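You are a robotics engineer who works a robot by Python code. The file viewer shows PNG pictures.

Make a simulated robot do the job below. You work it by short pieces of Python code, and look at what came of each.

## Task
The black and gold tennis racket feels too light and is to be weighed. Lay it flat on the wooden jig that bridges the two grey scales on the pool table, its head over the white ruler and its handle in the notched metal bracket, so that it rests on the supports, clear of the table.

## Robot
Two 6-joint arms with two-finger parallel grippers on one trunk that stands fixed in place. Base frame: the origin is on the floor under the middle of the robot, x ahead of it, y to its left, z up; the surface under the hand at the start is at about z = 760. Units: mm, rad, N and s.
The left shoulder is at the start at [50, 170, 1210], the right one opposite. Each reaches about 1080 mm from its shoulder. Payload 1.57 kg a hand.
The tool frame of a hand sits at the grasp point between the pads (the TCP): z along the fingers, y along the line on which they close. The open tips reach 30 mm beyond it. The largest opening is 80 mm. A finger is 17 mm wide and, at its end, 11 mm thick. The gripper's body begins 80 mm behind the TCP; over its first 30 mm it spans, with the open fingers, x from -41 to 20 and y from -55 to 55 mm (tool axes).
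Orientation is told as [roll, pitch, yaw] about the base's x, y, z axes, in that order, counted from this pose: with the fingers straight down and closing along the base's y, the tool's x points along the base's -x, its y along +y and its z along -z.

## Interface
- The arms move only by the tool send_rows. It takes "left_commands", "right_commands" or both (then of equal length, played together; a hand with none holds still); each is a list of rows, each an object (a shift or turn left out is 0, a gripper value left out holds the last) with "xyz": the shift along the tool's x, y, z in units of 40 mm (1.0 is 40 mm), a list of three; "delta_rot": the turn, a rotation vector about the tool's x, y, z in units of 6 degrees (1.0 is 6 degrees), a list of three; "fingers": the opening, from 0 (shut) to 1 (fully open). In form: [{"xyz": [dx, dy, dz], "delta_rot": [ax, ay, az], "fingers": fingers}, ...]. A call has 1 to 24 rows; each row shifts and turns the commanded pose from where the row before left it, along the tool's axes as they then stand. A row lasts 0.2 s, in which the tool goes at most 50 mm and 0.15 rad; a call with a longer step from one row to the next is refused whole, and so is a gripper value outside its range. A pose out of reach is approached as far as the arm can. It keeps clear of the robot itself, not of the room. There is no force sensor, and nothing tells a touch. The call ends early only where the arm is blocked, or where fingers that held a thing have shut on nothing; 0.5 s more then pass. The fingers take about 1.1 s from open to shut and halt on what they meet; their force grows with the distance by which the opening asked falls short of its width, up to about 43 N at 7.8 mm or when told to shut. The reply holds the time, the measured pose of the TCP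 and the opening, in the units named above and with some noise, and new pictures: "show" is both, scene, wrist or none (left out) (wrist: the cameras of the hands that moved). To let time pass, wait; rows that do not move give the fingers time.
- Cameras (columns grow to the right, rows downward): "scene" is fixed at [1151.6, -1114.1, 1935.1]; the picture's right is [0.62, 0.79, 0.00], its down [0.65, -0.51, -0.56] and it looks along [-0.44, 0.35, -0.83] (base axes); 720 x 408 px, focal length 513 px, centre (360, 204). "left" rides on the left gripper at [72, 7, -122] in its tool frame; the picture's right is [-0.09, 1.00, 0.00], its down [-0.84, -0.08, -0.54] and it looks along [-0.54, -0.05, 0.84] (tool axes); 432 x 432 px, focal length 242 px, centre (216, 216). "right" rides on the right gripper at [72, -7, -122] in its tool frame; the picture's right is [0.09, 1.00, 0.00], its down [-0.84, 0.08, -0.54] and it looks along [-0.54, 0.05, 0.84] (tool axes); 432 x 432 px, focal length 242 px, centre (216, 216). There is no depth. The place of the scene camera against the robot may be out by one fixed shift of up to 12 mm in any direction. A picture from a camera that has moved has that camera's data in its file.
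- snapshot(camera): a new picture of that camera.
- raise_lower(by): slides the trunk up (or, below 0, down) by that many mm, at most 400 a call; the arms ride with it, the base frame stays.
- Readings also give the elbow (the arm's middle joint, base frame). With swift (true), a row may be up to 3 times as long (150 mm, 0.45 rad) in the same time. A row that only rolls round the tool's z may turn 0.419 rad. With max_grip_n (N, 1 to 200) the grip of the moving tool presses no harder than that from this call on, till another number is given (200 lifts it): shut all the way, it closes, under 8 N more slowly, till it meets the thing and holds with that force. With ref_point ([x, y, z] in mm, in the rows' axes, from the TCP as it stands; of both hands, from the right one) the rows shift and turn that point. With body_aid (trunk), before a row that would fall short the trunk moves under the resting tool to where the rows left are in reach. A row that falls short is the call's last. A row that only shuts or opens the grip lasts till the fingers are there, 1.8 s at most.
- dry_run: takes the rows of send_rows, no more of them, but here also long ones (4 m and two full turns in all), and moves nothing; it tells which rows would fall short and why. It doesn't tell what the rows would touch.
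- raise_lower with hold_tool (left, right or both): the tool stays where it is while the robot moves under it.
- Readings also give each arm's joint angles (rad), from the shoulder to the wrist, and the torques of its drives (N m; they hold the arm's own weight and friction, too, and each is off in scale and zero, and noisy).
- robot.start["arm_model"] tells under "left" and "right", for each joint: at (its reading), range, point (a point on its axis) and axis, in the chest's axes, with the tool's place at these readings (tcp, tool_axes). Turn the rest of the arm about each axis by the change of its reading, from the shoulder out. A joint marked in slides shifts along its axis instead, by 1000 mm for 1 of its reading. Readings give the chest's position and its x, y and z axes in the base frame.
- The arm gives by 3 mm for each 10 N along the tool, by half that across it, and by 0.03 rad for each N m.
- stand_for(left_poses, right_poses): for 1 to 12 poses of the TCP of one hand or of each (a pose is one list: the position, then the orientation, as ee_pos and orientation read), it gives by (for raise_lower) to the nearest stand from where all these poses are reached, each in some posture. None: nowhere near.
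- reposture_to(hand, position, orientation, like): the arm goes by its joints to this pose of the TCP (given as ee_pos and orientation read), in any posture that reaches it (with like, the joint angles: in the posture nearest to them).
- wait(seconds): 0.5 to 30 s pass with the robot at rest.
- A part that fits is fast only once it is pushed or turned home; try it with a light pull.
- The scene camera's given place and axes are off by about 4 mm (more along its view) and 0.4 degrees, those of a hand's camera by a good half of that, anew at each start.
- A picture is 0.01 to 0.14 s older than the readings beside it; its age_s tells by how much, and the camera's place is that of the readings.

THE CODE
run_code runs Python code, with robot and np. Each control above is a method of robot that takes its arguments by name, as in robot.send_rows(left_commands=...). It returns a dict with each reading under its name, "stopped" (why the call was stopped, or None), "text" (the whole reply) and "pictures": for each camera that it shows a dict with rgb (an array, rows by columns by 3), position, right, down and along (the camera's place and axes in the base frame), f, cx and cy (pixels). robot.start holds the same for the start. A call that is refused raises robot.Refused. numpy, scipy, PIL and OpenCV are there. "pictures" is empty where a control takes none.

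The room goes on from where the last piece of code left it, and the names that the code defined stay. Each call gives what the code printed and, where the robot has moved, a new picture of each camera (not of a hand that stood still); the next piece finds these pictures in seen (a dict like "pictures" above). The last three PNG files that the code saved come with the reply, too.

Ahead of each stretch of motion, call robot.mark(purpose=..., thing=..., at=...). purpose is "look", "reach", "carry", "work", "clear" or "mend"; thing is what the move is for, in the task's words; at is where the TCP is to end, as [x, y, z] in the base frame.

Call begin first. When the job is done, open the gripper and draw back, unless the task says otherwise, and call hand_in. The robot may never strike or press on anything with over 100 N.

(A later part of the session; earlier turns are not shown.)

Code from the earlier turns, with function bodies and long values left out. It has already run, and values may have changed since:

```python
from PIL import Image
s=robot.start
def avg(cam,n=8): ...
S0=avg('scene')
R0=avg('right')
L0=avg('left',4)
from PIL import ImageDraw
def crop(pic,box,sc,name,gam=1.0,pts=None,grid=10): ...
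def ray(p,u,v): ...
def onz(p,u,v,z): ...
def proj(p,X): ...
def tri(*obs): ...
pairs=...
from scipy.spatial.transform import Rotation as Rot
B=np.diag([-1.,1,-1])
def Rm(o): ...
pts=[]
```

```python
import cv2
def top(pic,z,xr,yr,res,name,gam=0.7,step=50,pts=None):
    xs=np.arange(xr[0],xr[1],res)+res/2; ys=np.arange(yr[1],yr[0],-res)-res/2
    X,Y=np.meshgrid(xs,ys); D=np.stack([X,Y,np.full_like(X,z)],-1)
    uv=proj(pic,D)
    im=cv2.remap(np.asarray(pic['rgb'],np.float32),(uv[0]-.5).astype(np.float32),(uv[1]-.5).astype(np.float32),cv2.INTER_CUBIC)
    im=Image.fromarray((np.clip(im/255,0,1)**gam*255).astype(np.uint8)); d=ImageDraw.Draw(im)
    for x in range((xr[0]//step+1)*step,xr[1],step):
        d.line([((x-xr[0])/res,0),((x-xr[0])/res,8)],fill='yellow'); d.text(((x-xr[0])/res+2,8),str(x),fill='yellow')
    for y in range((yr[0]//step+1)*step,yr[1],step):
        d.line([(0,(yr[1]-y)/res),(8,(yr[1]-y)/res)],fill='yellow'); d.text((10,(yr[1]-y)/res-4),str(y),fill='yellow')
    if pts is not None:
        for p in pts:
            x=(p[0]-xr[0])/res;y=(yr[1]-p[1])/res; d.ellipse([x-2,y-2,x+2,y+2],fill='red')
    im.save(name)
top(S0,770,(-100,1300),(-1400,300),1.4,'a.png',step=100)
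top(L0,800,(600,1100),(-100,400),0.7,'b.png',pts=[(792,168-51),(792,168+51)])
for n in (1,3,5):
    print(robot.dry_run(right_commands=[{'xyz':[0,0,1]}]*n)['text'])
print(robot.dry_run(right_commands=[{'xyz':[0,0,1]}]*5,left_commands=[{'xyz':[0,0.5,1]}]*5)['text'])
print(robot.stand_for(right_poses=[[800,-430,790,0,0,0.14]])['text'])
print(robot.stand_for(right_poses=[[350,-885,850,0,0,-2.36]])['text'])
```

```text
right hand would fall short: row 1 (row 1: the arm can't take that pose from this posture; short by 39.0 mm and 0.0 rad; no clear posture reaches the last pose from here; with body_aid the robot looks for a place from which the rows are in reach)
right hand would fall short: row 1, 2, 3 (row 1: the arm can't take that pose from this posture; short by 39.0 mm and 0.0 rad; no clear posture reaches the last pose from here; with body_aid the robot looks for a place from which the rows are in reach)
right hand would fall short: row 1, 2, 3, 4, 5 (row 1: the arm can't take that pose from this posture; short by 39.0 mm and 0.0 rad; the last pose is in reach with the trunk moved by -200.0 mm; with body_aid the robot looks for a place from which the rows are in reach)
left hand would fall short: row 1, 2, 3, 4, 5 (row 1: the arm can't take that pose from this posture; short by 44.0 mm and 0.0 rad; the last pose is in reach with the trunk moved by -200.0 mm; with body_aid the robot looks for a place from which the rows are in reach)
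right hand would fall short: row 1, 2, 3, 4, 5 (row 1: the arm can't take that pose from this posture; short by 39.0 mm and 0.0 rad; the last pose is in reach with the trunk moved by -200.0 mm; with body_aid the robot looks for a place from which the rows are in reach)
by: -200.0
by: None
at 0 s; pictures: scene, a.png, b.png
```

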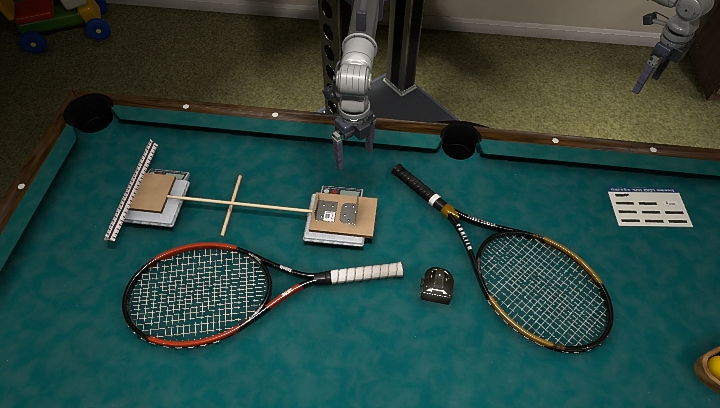

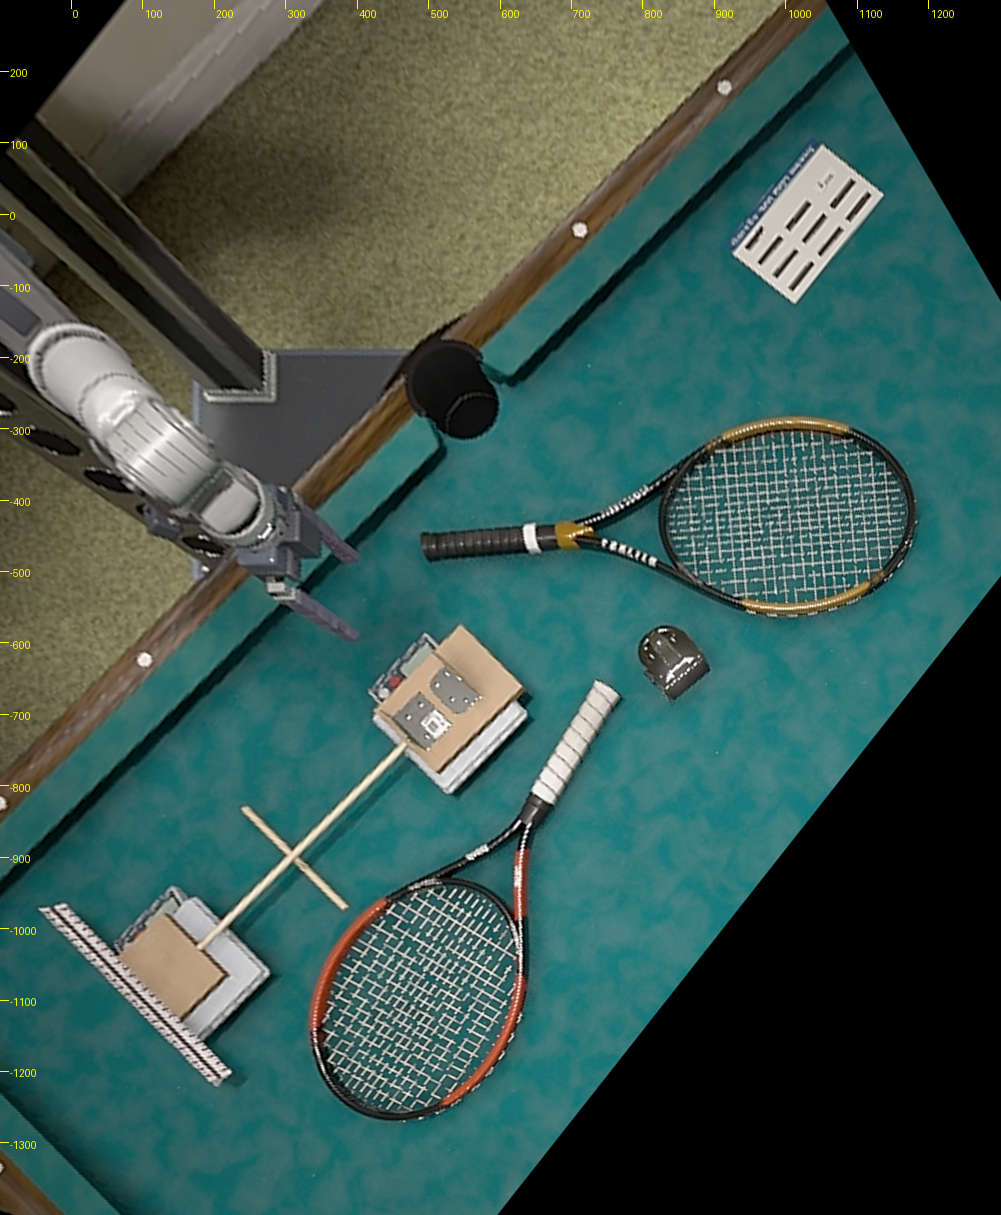

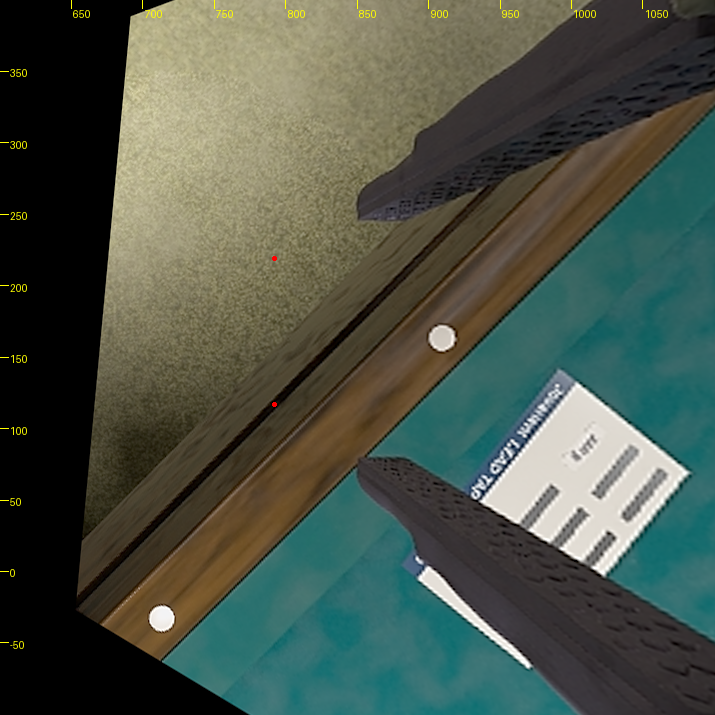

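```python
def rows_between(poses,fing=None):
    rows=[]
    for i in range(1,len(poses)):
        (p0,R0_),(p1,R1_)=poses[i-1],poses[i]
        r={'xyz':(R0_.T@(p1-p0)/40).tolist(),'delta_rot':(Rot.from_matrix(R0_.T@R1_).as_rotvec()/np.radians(6)).tolist()}
        if fing is not None: r['fingers']=float(fing[i-1]) if hasattr(fing,'__len__') else float(fing)
        rows.append(r)
    return rows
p0=np.array(s['right_ee_pos']);Rr=Rm(s['right_orientation'])
for z in (988,850,838,888):
    print(z,robot.stand_for(right_poses=[[350,-885,z,0,0,-2.36]])['text'])
poses=[(p0,Rr),(np.array([790,-440,p0[2]]),Rm([0,0,0.09]))]
for t in np.linspace(0,1,11)[1:]:
    poses.append((np.array([790+(350-790)*t,-440+(-885+440)*t,p0[2]]),Rm([0,0,0.09+(-2.36-0.09)*t])))
r=robot.dry_run(right_commands=rows_between(poses));print(r['text'],r.keys())
top(S0,772,(460,1220),(-620,-240),0.5,'a.png',step=50)
crop(S0,(90,90,720,408),3,'b.png',grid=50)
crop(L0,(0,0,432,432),3,'c.png',grid=50)
```

```text
988 by: None
850 by: None
838 by: None
888 by: None
right hand would fall short: row 6, 7, 8, 10, 11 (row 6: the arm can't take that pose from this posture; short by 53.0 mm and 0.209 rad; another posture of the arm reaches the last pose; with body_aid the robot looks for a place from which the rows are in reach) dict_keys(['stopped', 'text', 'right hand would fall short', 'pictures'])
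at 0 s; pictures: scene, a.png, b.png, c.png
```

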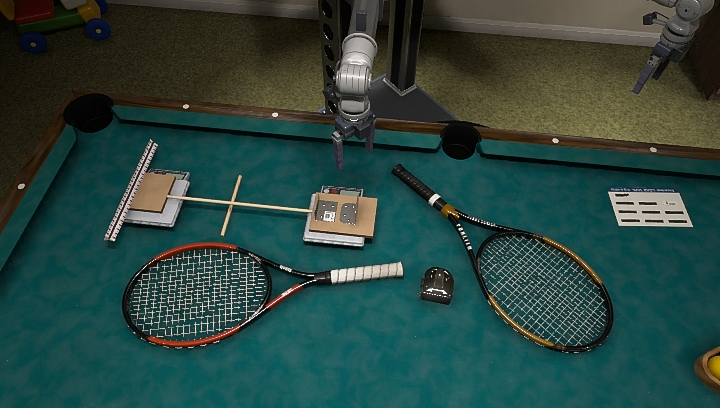

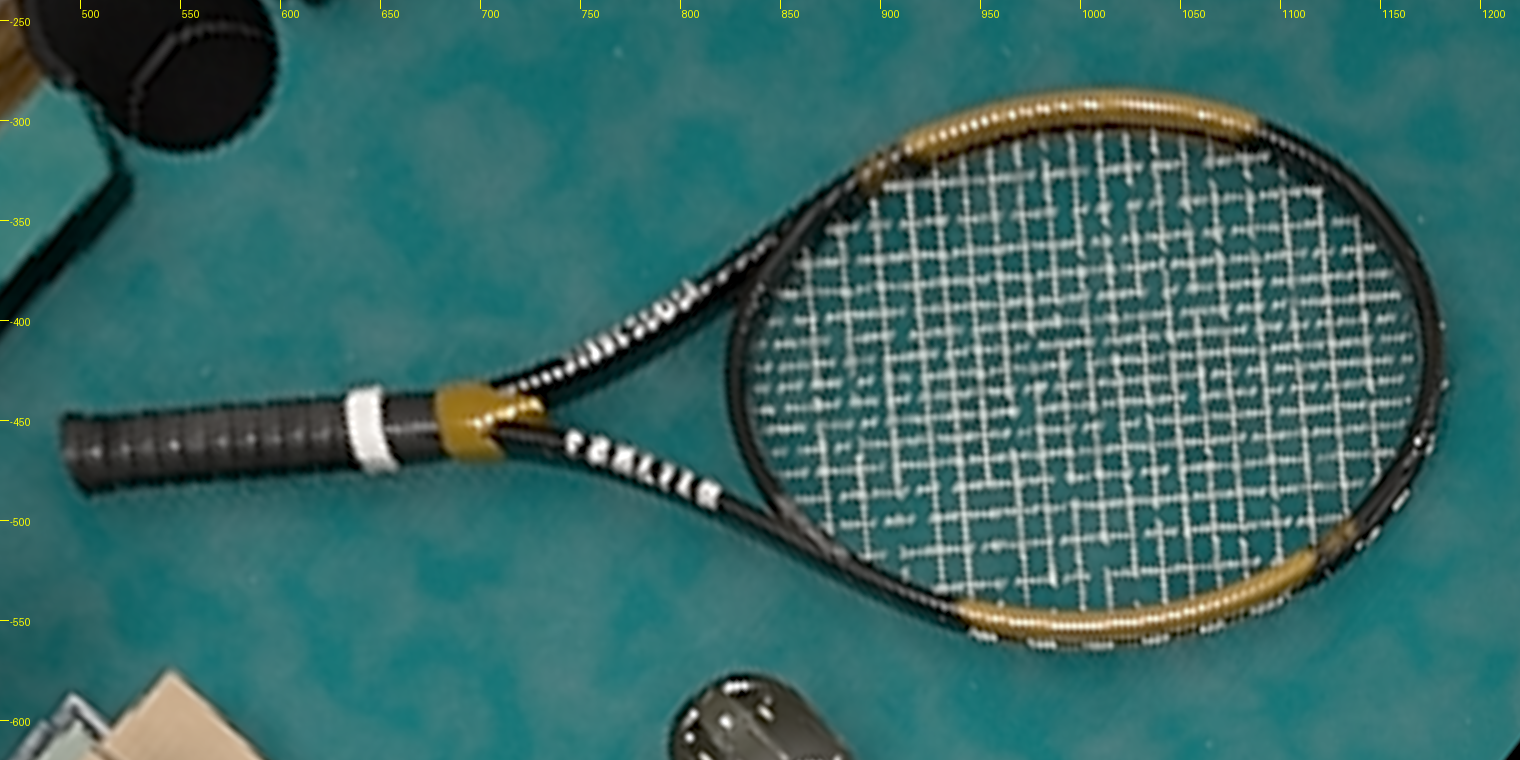

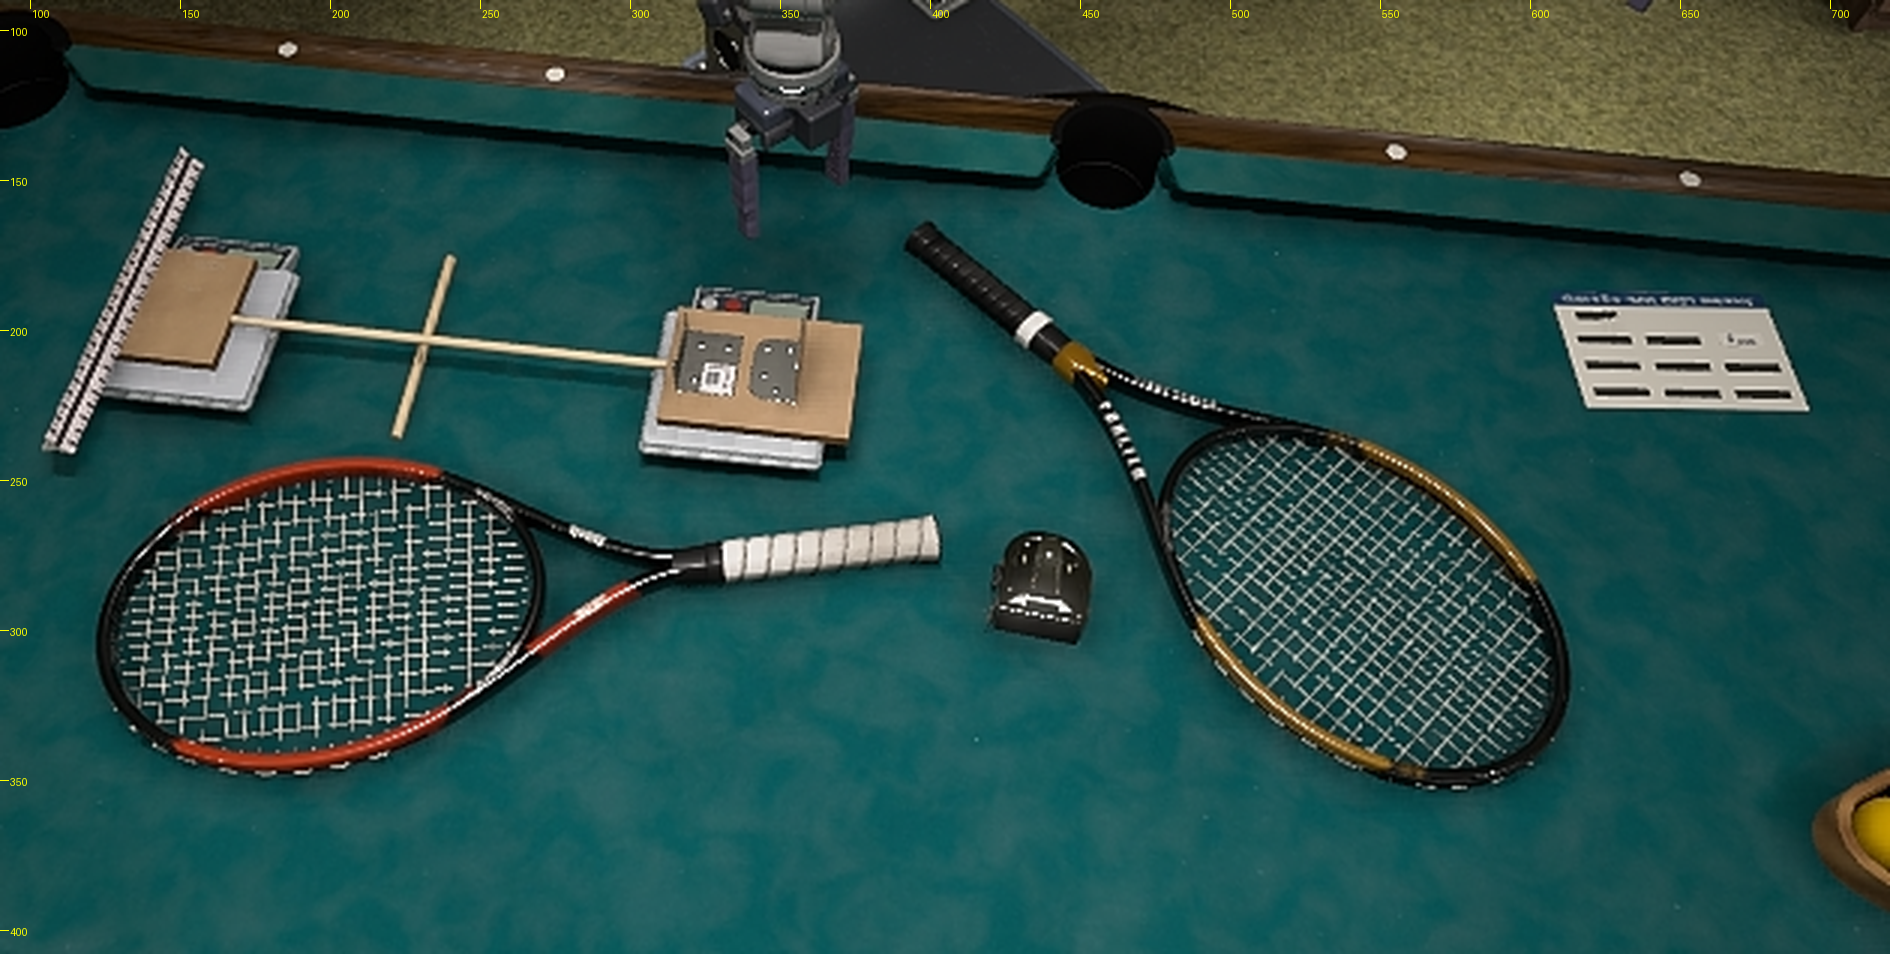

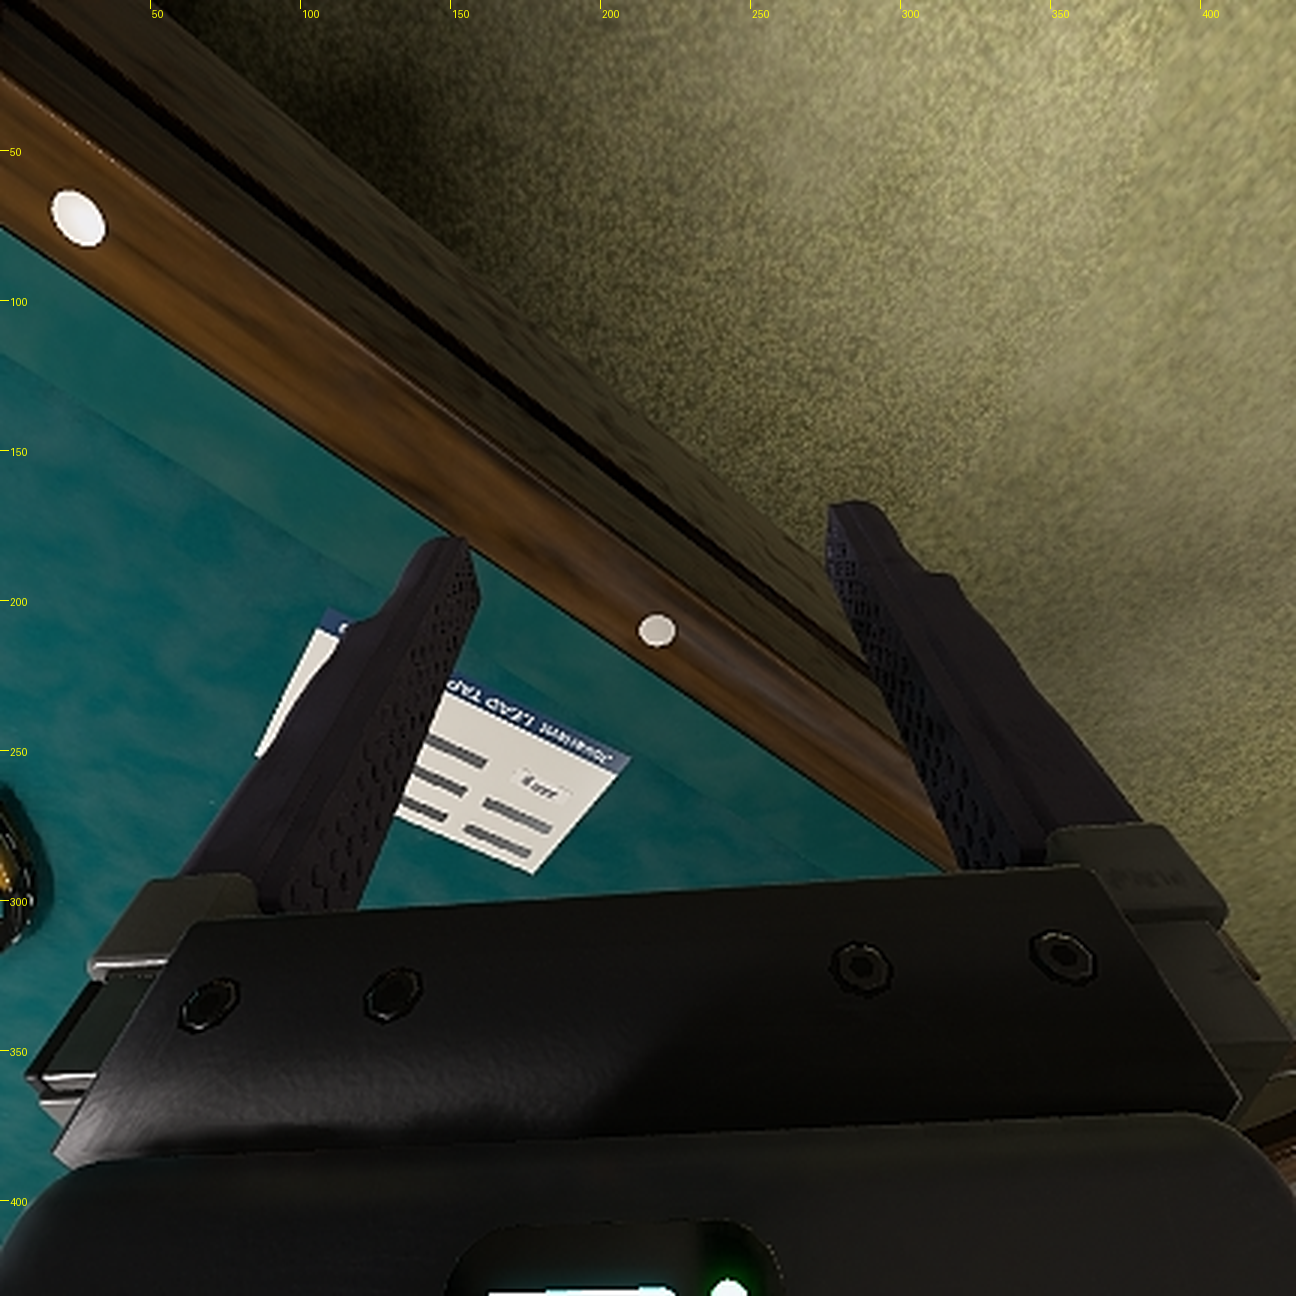

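```python
def line(pa,ya,pb,yb,n):
    return [(np.array(pa)+(np.array(pb)-np.array(pa))*t,Rm([0,0,ya+(yb-ya)*t])) for t in np.linspace(0,1,n+1)[1:]]
for yb in (-3.6,2.2):
    poses=[(p0,Rr)]+line(p0,0,p0,yb,24)
    print(yb,robot.dry_run(right_commands=rows_between(poses))['text'])
for tgt,yb in (([350,-885],-2.36),([350,-885],0.78),([350,-885],-1.2),([790,-440],0.09),([400,-835],-2.36)):
    poses=[(p0,Rr)]+line(p0,0,tgt+[p0[2]],yb,24)
    print(tgt,yb,robot.dry_run(right_commands=rows_between(poses))['text'])
for y in np.arange(-3.1,3.2,0.4):
    print(round(y,2),robot.stand_for(right_poses=[[350,-885,838.7,0,0,y]])['text'],robot.stand_for(right_poses=[[790,-440,788.7,0,0,y]])['text'])
```

```text
-3.6 every row is in reach
2.2 every row is in reach
[350, -885] -2.36 every row is in reach
[350, -885] 0.78 every row is in reach
[350, -885] -1.2 every row is in reach
[790, -440] 0.09 every row is in reach
[400, -835] -2.36 every row is in reach
-3.1 by: None by: -200.0
-2.7 by: None by: -200.0
-2.3 by: None by: -200.0
-1.9 by: None by: -200.0
-1.5 by: None by: -200.0
-1.1 by: None by: -200.0
-0.7 by: None by: -200.0
-0.3 by: None by: -200.0
0.1 by: None by: -200.0
0.5 by: None by: -200.0
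0.9 by: None by: -200.0
1.3 by: None by: -200.0
1.7 by: None by: -200.0
2.1 by: None by: -200.0
2.5 by: None by: -200.0
2.9 by: None by: None
at 0 s; pictures: scene
```

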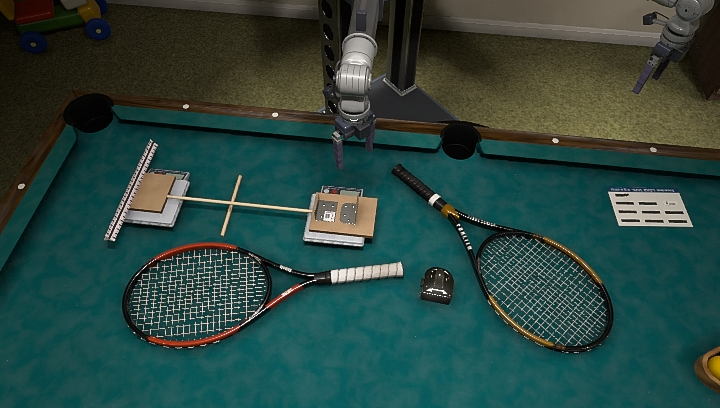

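```python
def ease(n):
    t=np.linspace(0,1,n+1); return 0.35*t+0.65*(t*t*(3-2*t))
def plan(pa,ya,pb,yb,n,fing=None):
    pa=np.array([pa[0],pa[1],0.]);pb=np.array([pb[0],pb[1],0.])
    poses=[(pa+(pb-pa)*t,Rm([0,0,ya+(yb-ya)*t])) for t in ease(n)]
    return rows_between(poses,fing)
def show(r):
    print(r['stopped'],{k:r[k] for k in ['time','right_ee_pos','right_orientation','right_width','right_joint angles','right_joint torques','left_ee_pos','chest position'] if k in r})
rr=plan(p0,0,[580,-587],-0.09,3); ll=plan([792.6,168.3],0,[727,168.3],0,3)
print(robot.dry_run(right_commands=rr,left_commands=ll)['text'])
robot.mark(purpose='reach',thing='black and gold tennis racket',at=[795,-478,790])
r=robot.send_rows(right_commands=rr,left_commands=ll);show(r)
r1=r
R1=avg('right');S1=avg('scene');L1=avg('left',4)
crop(R1,(0,0,432,432),3,'a.png',grid=50)
crop(R1,(20,0,220,180),6,'b.png')
crop(L1,(0,0,432,432),3,'c.png',grid=50)
```

```text
every row is in reach
None {'time': 1.8, 'right_ee_pos': [579.9, -586.4, 988.1], 'right_orientation': [-0.002, -0.002, -0.088], 'right_width': 79.7, 'right_joint angles': [0.667, 0.0, 0.127, 0.145, -0.002, -1.569, -0.578], 'right_joint torques': [0.22, 0.03, -0.24, 0.17, 0.02, -0.09, -0.04], 'left_ee_pos': [729.2, 169.4, 988.4], 'chest position': [1.1, -0.9, 1209.5]}
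at 2 s; pictures: scene, right, left, a.png, b.png, c.png
```

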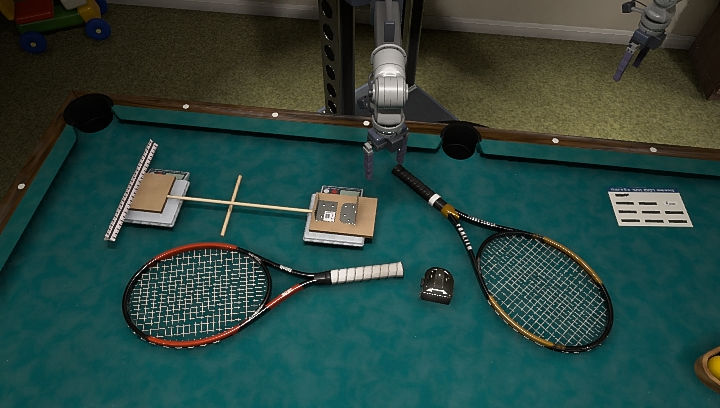

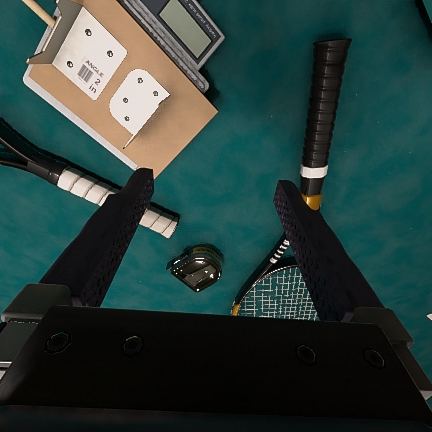

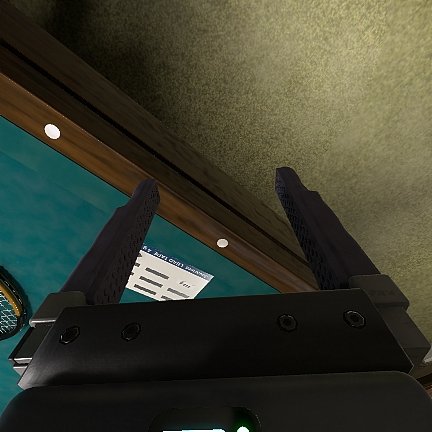

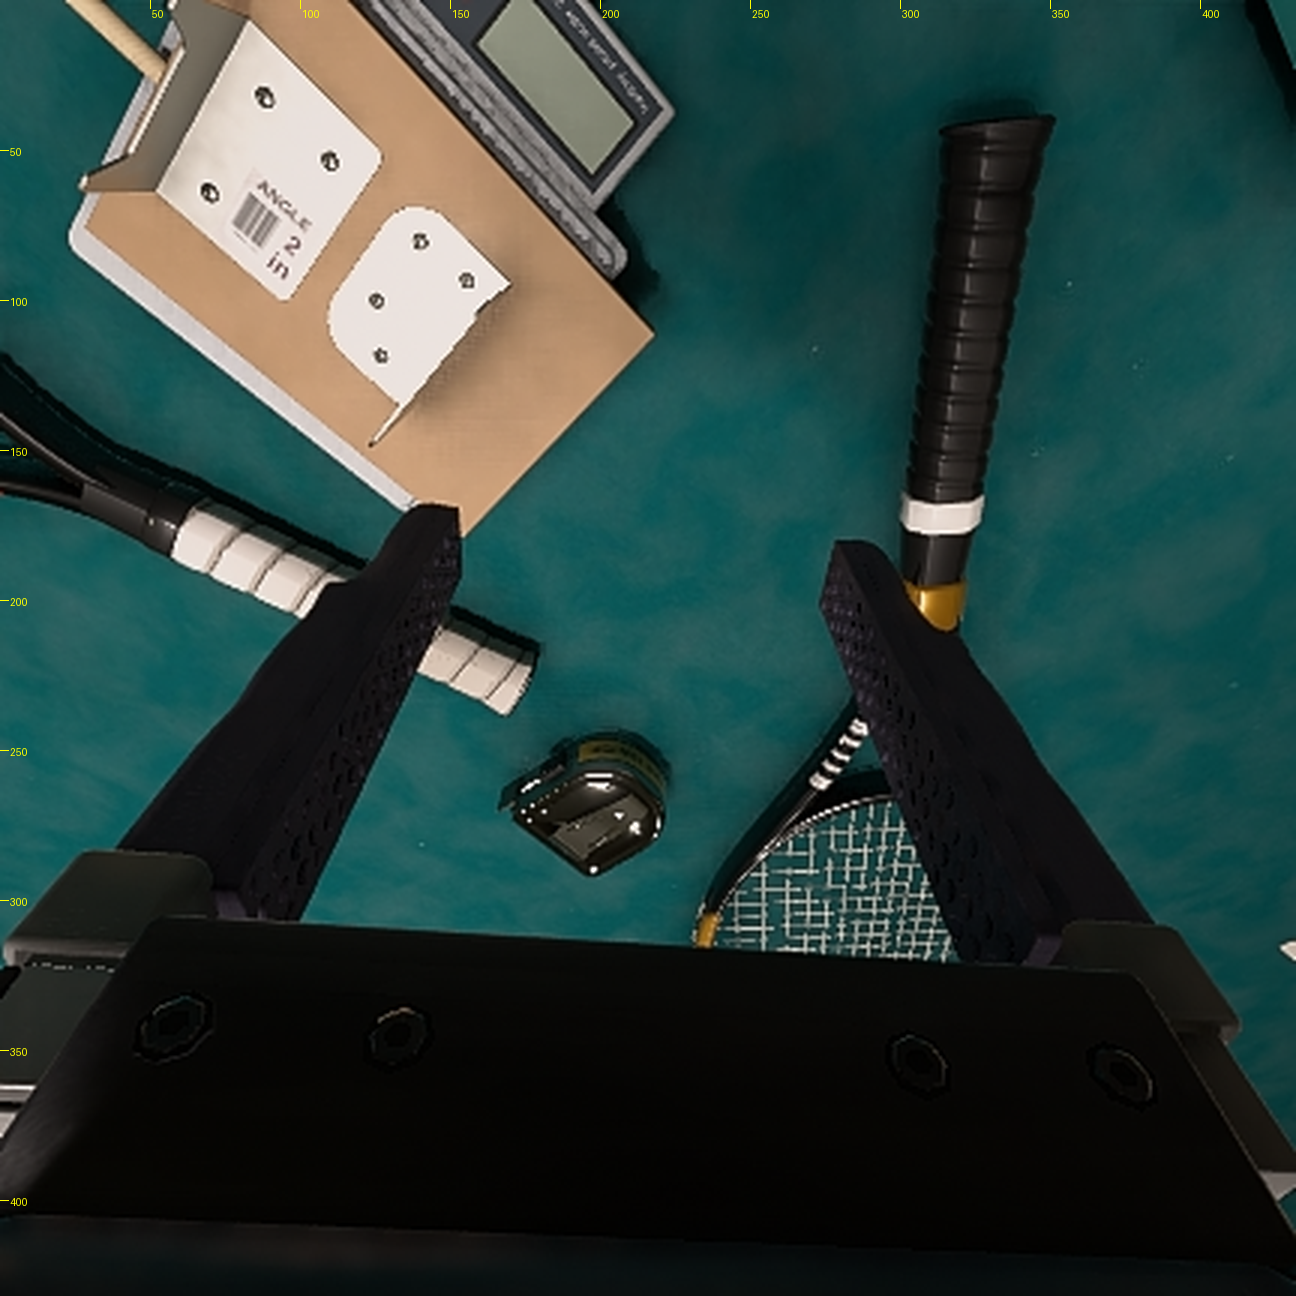

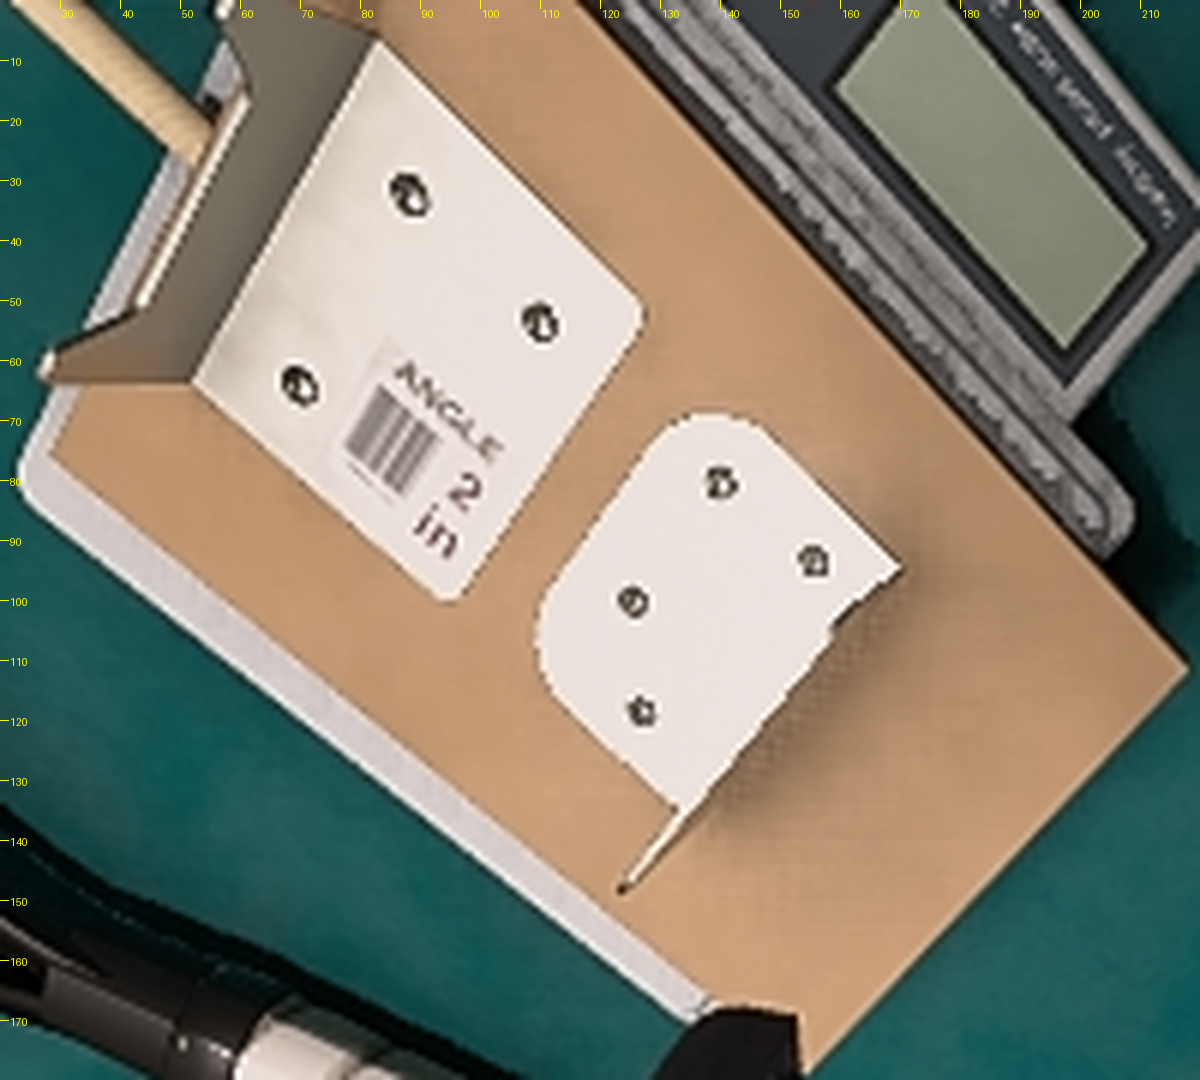

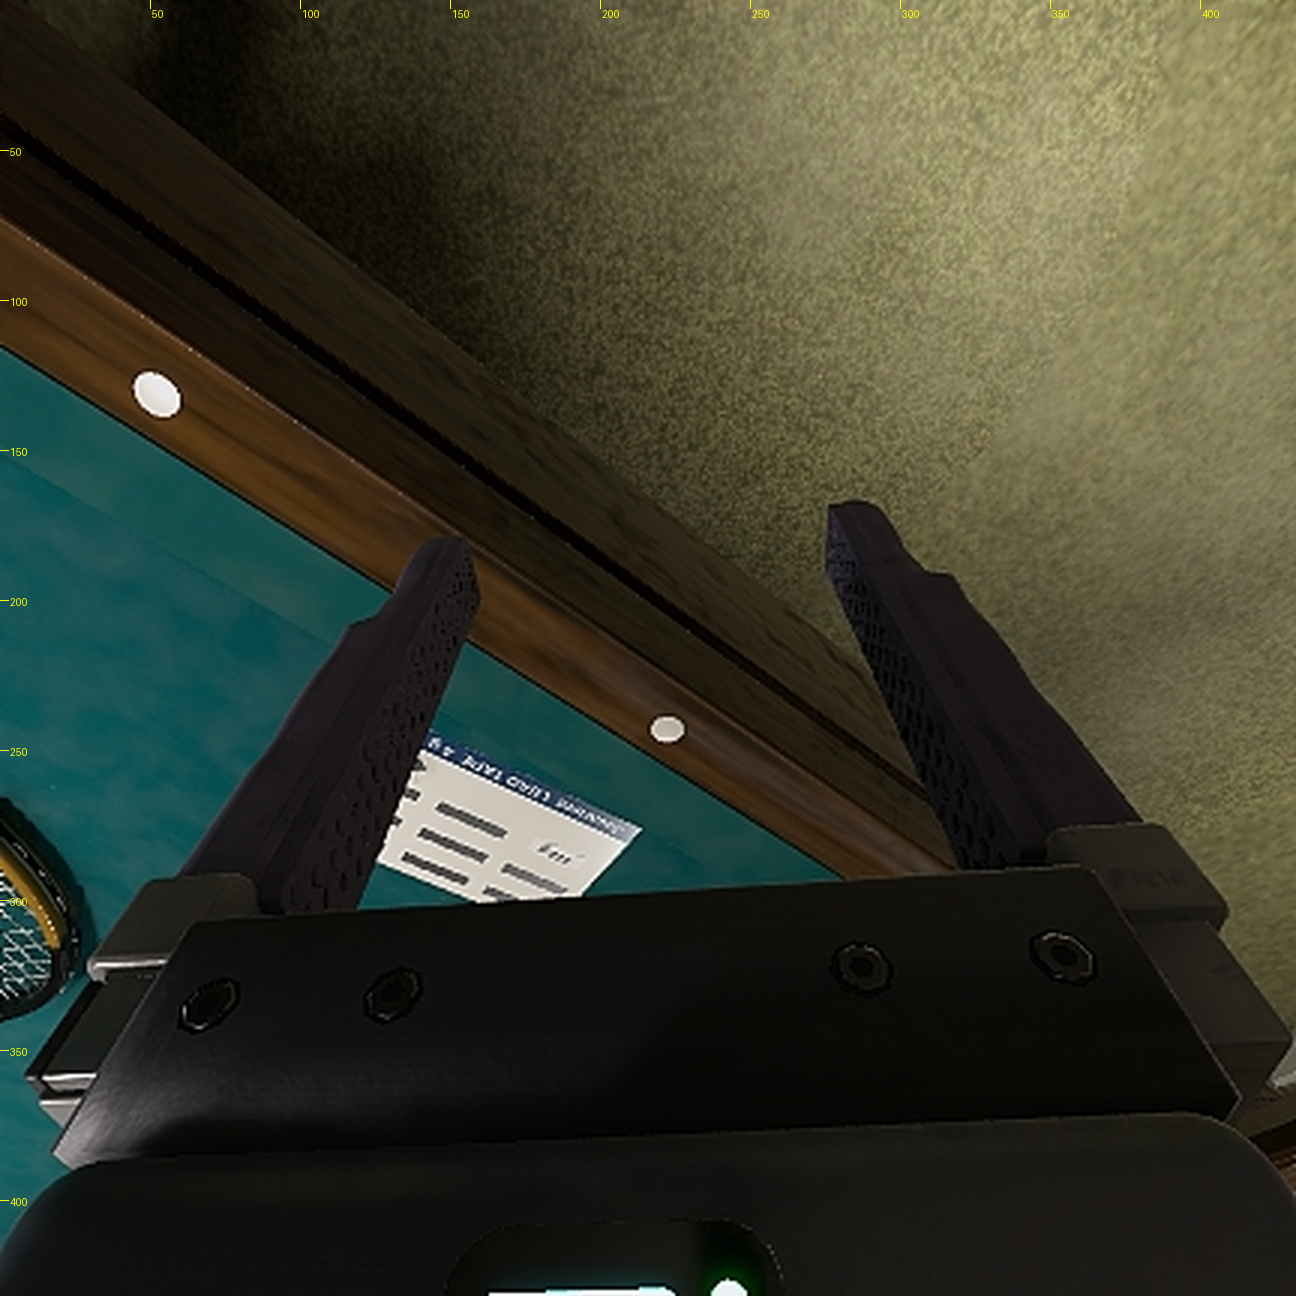

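```python
def c1(x,y): return (20+x/6,y/6)
obs={k:{'S':a,'R0':b} for k,(a,b) in pairs.items()}
for k,v in {'TR':(1190,669),'BL':(49,454),'s1':(409,195),'s2':(540,322),'s3':(299,385),'s4':(721,483),'s5':(814,561),'s6':(633,601),'s7':(642,711)}.items(): obs[k]['R1']=c1(*v)
obs['d2']['R1']=(225.5,37.5)
obs['sp1']={'S':(399.7,199.4),'R0':(283.4,173.3),'R1':(271.6,116.4)}
obs['sp2']={'S':(421.9,175.4),'R0':(357.4,162.8),'R1':(356.5,94.5)}
obs['sp3']={'R0':(373.4,185.3),'R1':(379,122.4)}
obs['sp4']={'R0':(343.4,205.3),'R1':(345,151.5)}
obs['let']={'S':(469.5,247.8),'R0':(271.3,291.3),'R1':(272.8,260.5)}
obs['nb1']={'R0':(137,86.2),'R1':c1(378,38)}
obs['nb2']={'R0':(100.7,126),'R1':c1(192,381)}
obs['nn1']={'R0':(120.3,98.5),'R1':c1(243,94)}
obs['nn2']={'R0':(99,122.5),'R1':c1(141,305)}
obs['nt2']={'R0':(87.6,131.8),'R1':c1(47,365)}
obs['sb1']={'R0':(201.2,158),'R1':c1(902,568)}
obs['sb2']={'R0':(165.5,187.8),'R1':c1(680,810)}
obs['st2']={'R0':(160,205.3),'R1':c1(622,889)}
obs['dot1']={'S':(555.5,140.5),'L0':(26.2,72.7),'L1':(52.3,131.4)}
obs['dot2']={'S':(653.3,149.6),'L0':(219.1,210.2),'L1':(222.5,243.1)}
obs['card1']={'S':(677.7,188.8),'L0':(210.5,252),'L1':(214.2,276.5)}
obs['card2']={'S':(693.2,226.7),'L0':(178,291.6)}
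cams={'S':S0,'R0':R0,'R1':R1,'L0':L0,'L1':L1}
for k,o in obs.items():
    oo=[(cams[c],*uv) for c,uv in o.items() if c!='S']
    if len(oo)>1:
        X,e=tri(*oo); print(k,X,e,(proj(S0,X)-o['S']).round(1) if 'S' in o else '')
```

```text
TR [ 556.1 -585.6  817.8] [0.5, 0.5] [-0.2 -5.2]
BL [ 521.9 -785.   817.9] [0.9, 0.9] [-0.3 -5.6]
s1 [ 485.5 -711.   819.9] [1.0, 1.0] [-0.1 -6.1]
s2 [ 502.4 -693.9  820.6] [0.7, 0.7] [-0.1 -6.3]
s3 [ 511.4 -736.5  820.8] [0.9, 0.9] [ 0.1 -6. ]
s4 [ 525.8 -668.3  818. ] [0.8, 0.8] [-0. -5.]
s5 [ 538.  -653.5  818.2] [0.8, 0.8] [-0.3 -5.2]
s6 [ 544.6 -687.2  818.8] [1.0, 1.0] [-0.2 -5.8]
s7 [ 563.5 -689.1  819.9] [0.7, 0.7] [-0.2 -5.9]
d2 [ 486.1 -578.   775.2] [0.7, 0.7] [ 0.1 -4.5]
sp1 [ 571.2 -513.   762.3] [0.7, 0.7] [ 0.6 -4.5]
sp2 [ 544.  -407.5  763.4] [0.5, 0.5] [-0.  -5.3]
sp3 [ 579.3 -363.1  758.4] [0.1, 0.1] 
sp4 [ 620.6 -396.5  756.7] [0.8, 0.8] 
let [ 814.4 -482.9  783.1] [1.1, 1.1] [ 2.  -2.9]
nb1 [ 466.3 -710.6  819.5] [0.8, 0.8] 
nb2 [ 511.1 -755.4  819.5] [0.6, 0.6] 
nn1 [ 476.  -720.9  844.9] [0.7, 0.7] 
nn2 [ 501.1 -745.7  844.1] [0.4, 0.4] 
nt2 [ 508.4 -753.6  857.6] [1.1, 1.1] 
sb1 [ 539.4 -638.2  816.5] [0.6, 0.6] 
sb2 [ 579.2 -681.7  828.6] [1.3, 1.3] 
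st2 [ 582.5 -681.2  867.2] [1.0, 1.0] 
dot1 [713.  -32.2 801.5] [0.3, 0.3] [ 1.3 -5.1]
dot2 [907.6 163.4 803. ] [0.1, 0.1] [ 0.6 -6.4]
card1 [1009.5  139.7  777.7] [0.2, 0.2] [ -1.7 -14.3]
at 2 s; pictures: none, as the robot has not moved
```

```python
rr=plan(r['right_ee_pos'],r['right_orientation'][2],[793,-474],-0.38,8,fing=np.linspace(1,0.47,9)[1:])
print(robot.dry_run(right_commands=rr)['text'])
robot.mark(purpose='reach',thing='black and gold tennis racket',at=[793,-474,793])
r=robot.send_rows(right_commands=rr);show(r)
r2=r
R2=avg('right');S2=avg('scene')
crop(R2,(0,0,432,432),3,'a.png',grid=50,gam=0.7)
```

```text
every row is in reach
None {'time': 3.7, 'right_ee_pos': [793.5, -476.3, 987.6], 'right_orientation': [0.0, 0.001, -0.384], 'right_width': 37.6, 'right_joint angles': [0.391, 0.0, 0.194, 0.209, 0.0, -1.571, -0.007], 'right_joint torques': [0.29, 0.04, -0.69, -0.57, 0.06, -0.08, 0.03], 'left_ee_pos': [729.4, 169.8, 988.0], 'chest position': [1.5, -0.6, 1209.5]}
at 4 s; pictures: scene, right, a.png
```

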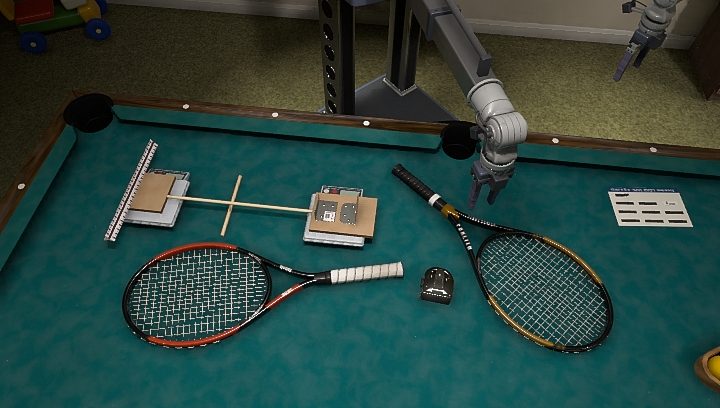

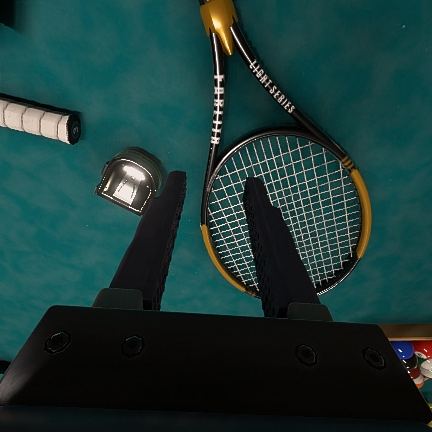

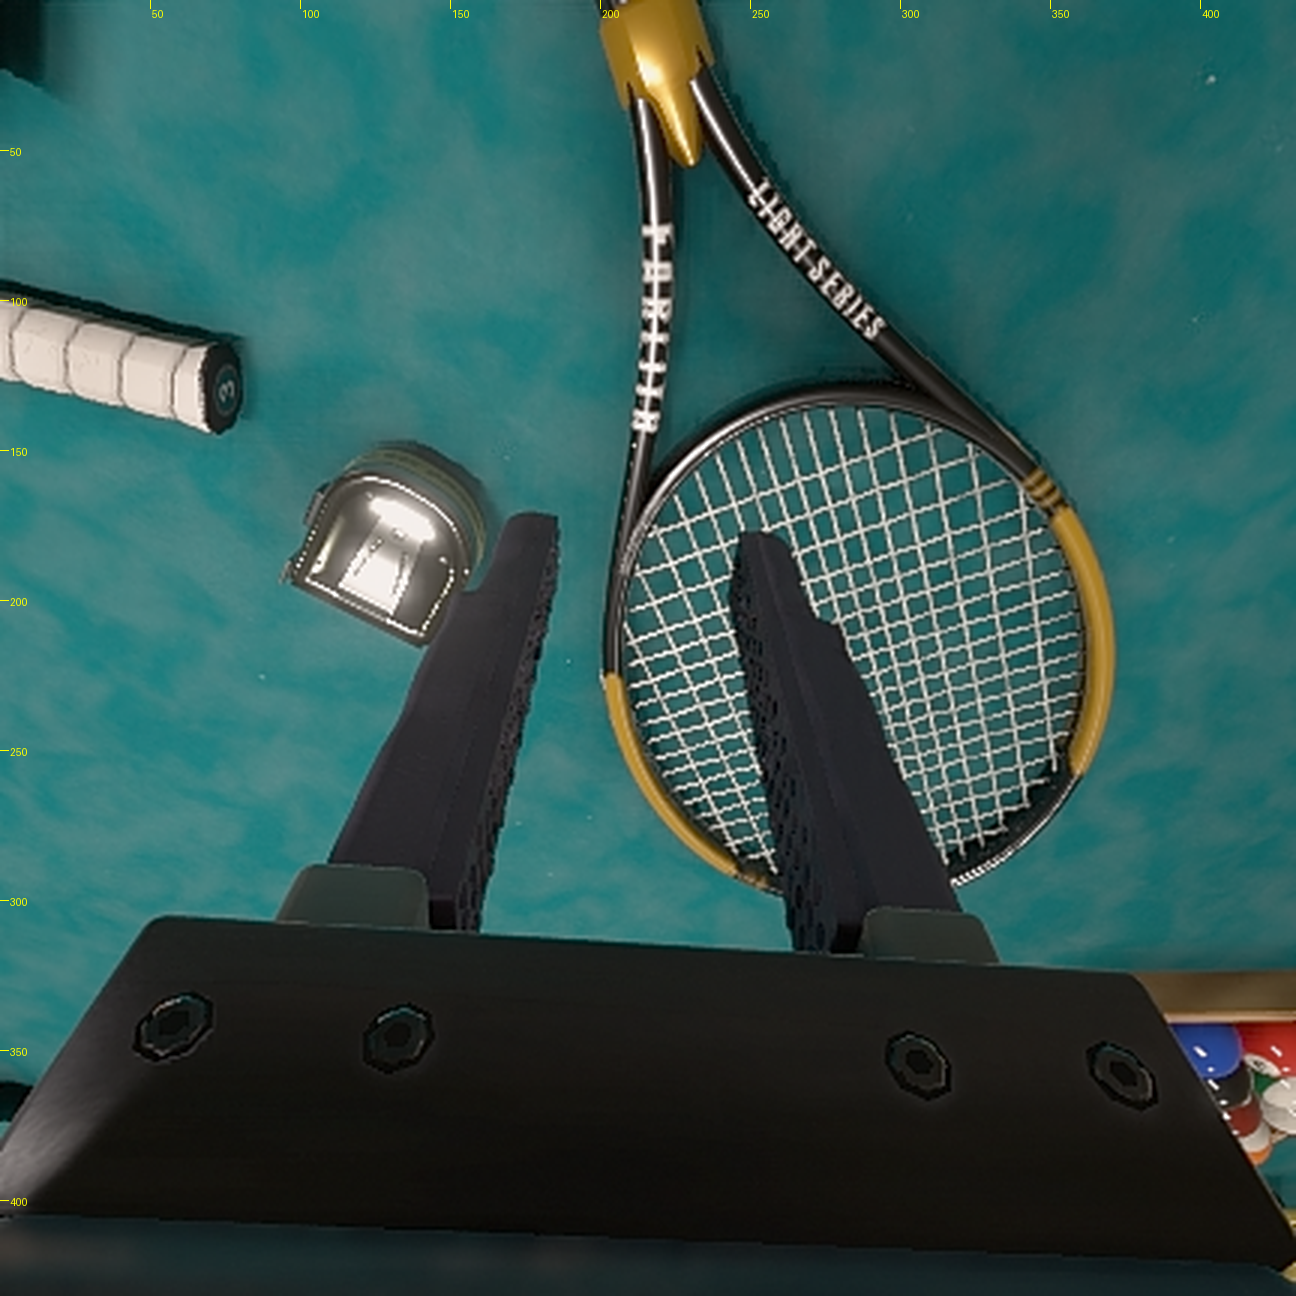

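```python
def foot(r,w):
    p=np.array(r['right_ee_pos']);R=Rm(r['right_orientation'])
    return [p]+[p+R@np.array([x,sg*y,0]) for x in(-8.5,8.5) for sg in (-1,1) for y in (w/2,w/2+11)]
top(R2,778,(670,920),(-560,-340),0.25,'a.png',pts=foot(r,37.6),step=20)
crop(S2,(460,160,520,220),14,'b.png',gam=0.6)
crop(S2,(400,230,640,400),6,'c.png',gam=0.7)
obs['let']['R2']=(215.2,138.2)
obs['sp5']={'S':(415.6,336.3),'R1':(140.6,281.4),'R2':(87.4,225.5)}
obs['g1']={'R1':(236.5,304.5),'R2':(204,224.5)}
cams['R2']=R2
for k in ['let','sp5','g1']:
    o=obs[k];oo=[(cams[c],*uv) for c,uv in o.items() if c!='S']
    X,e=tri(*oo); print(k,X,e,(proj(S0,X)-o['S']).round(1) if 'S' in o else '')
for uv in [(403.5,26.4),(360,72),(189.4,220.3),(191.7,274.5)]:
    X=onz(R2,*uv,760);print(X,proj(S0,X),proj(R1,X),proj(R0,X))
```

```text
let [ 807.9 -483.8  788.3] [0.5, 2.6, 2.9] [ 0.3 -5.4]
sp5 [ 893.6 -742.6  762.7] [1.1, 1.1] [ 0.3 -4.9]
g1 [ 937.9 -542.   783.4] [2.5, 2.5] 
[ 754.653 -240.674  760.   ] [515.716 188.252] [411.995 226.84 ] [393.778 269.804]
[ 787.52  -287.472  760.   ] [513.162 204.283] [378.738 241.225] [364.361 279.686]
[ 935.408 -567.336  760.   ] [480.631 301.998] [225.06  293.762] [222.324 315.922]
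[1061.626 -608.528  760.   ] [507.53  352.326] [207.018 327.822] [201.494 344.674]
at 4 s; pictures: a.png, b.png, c.png
```

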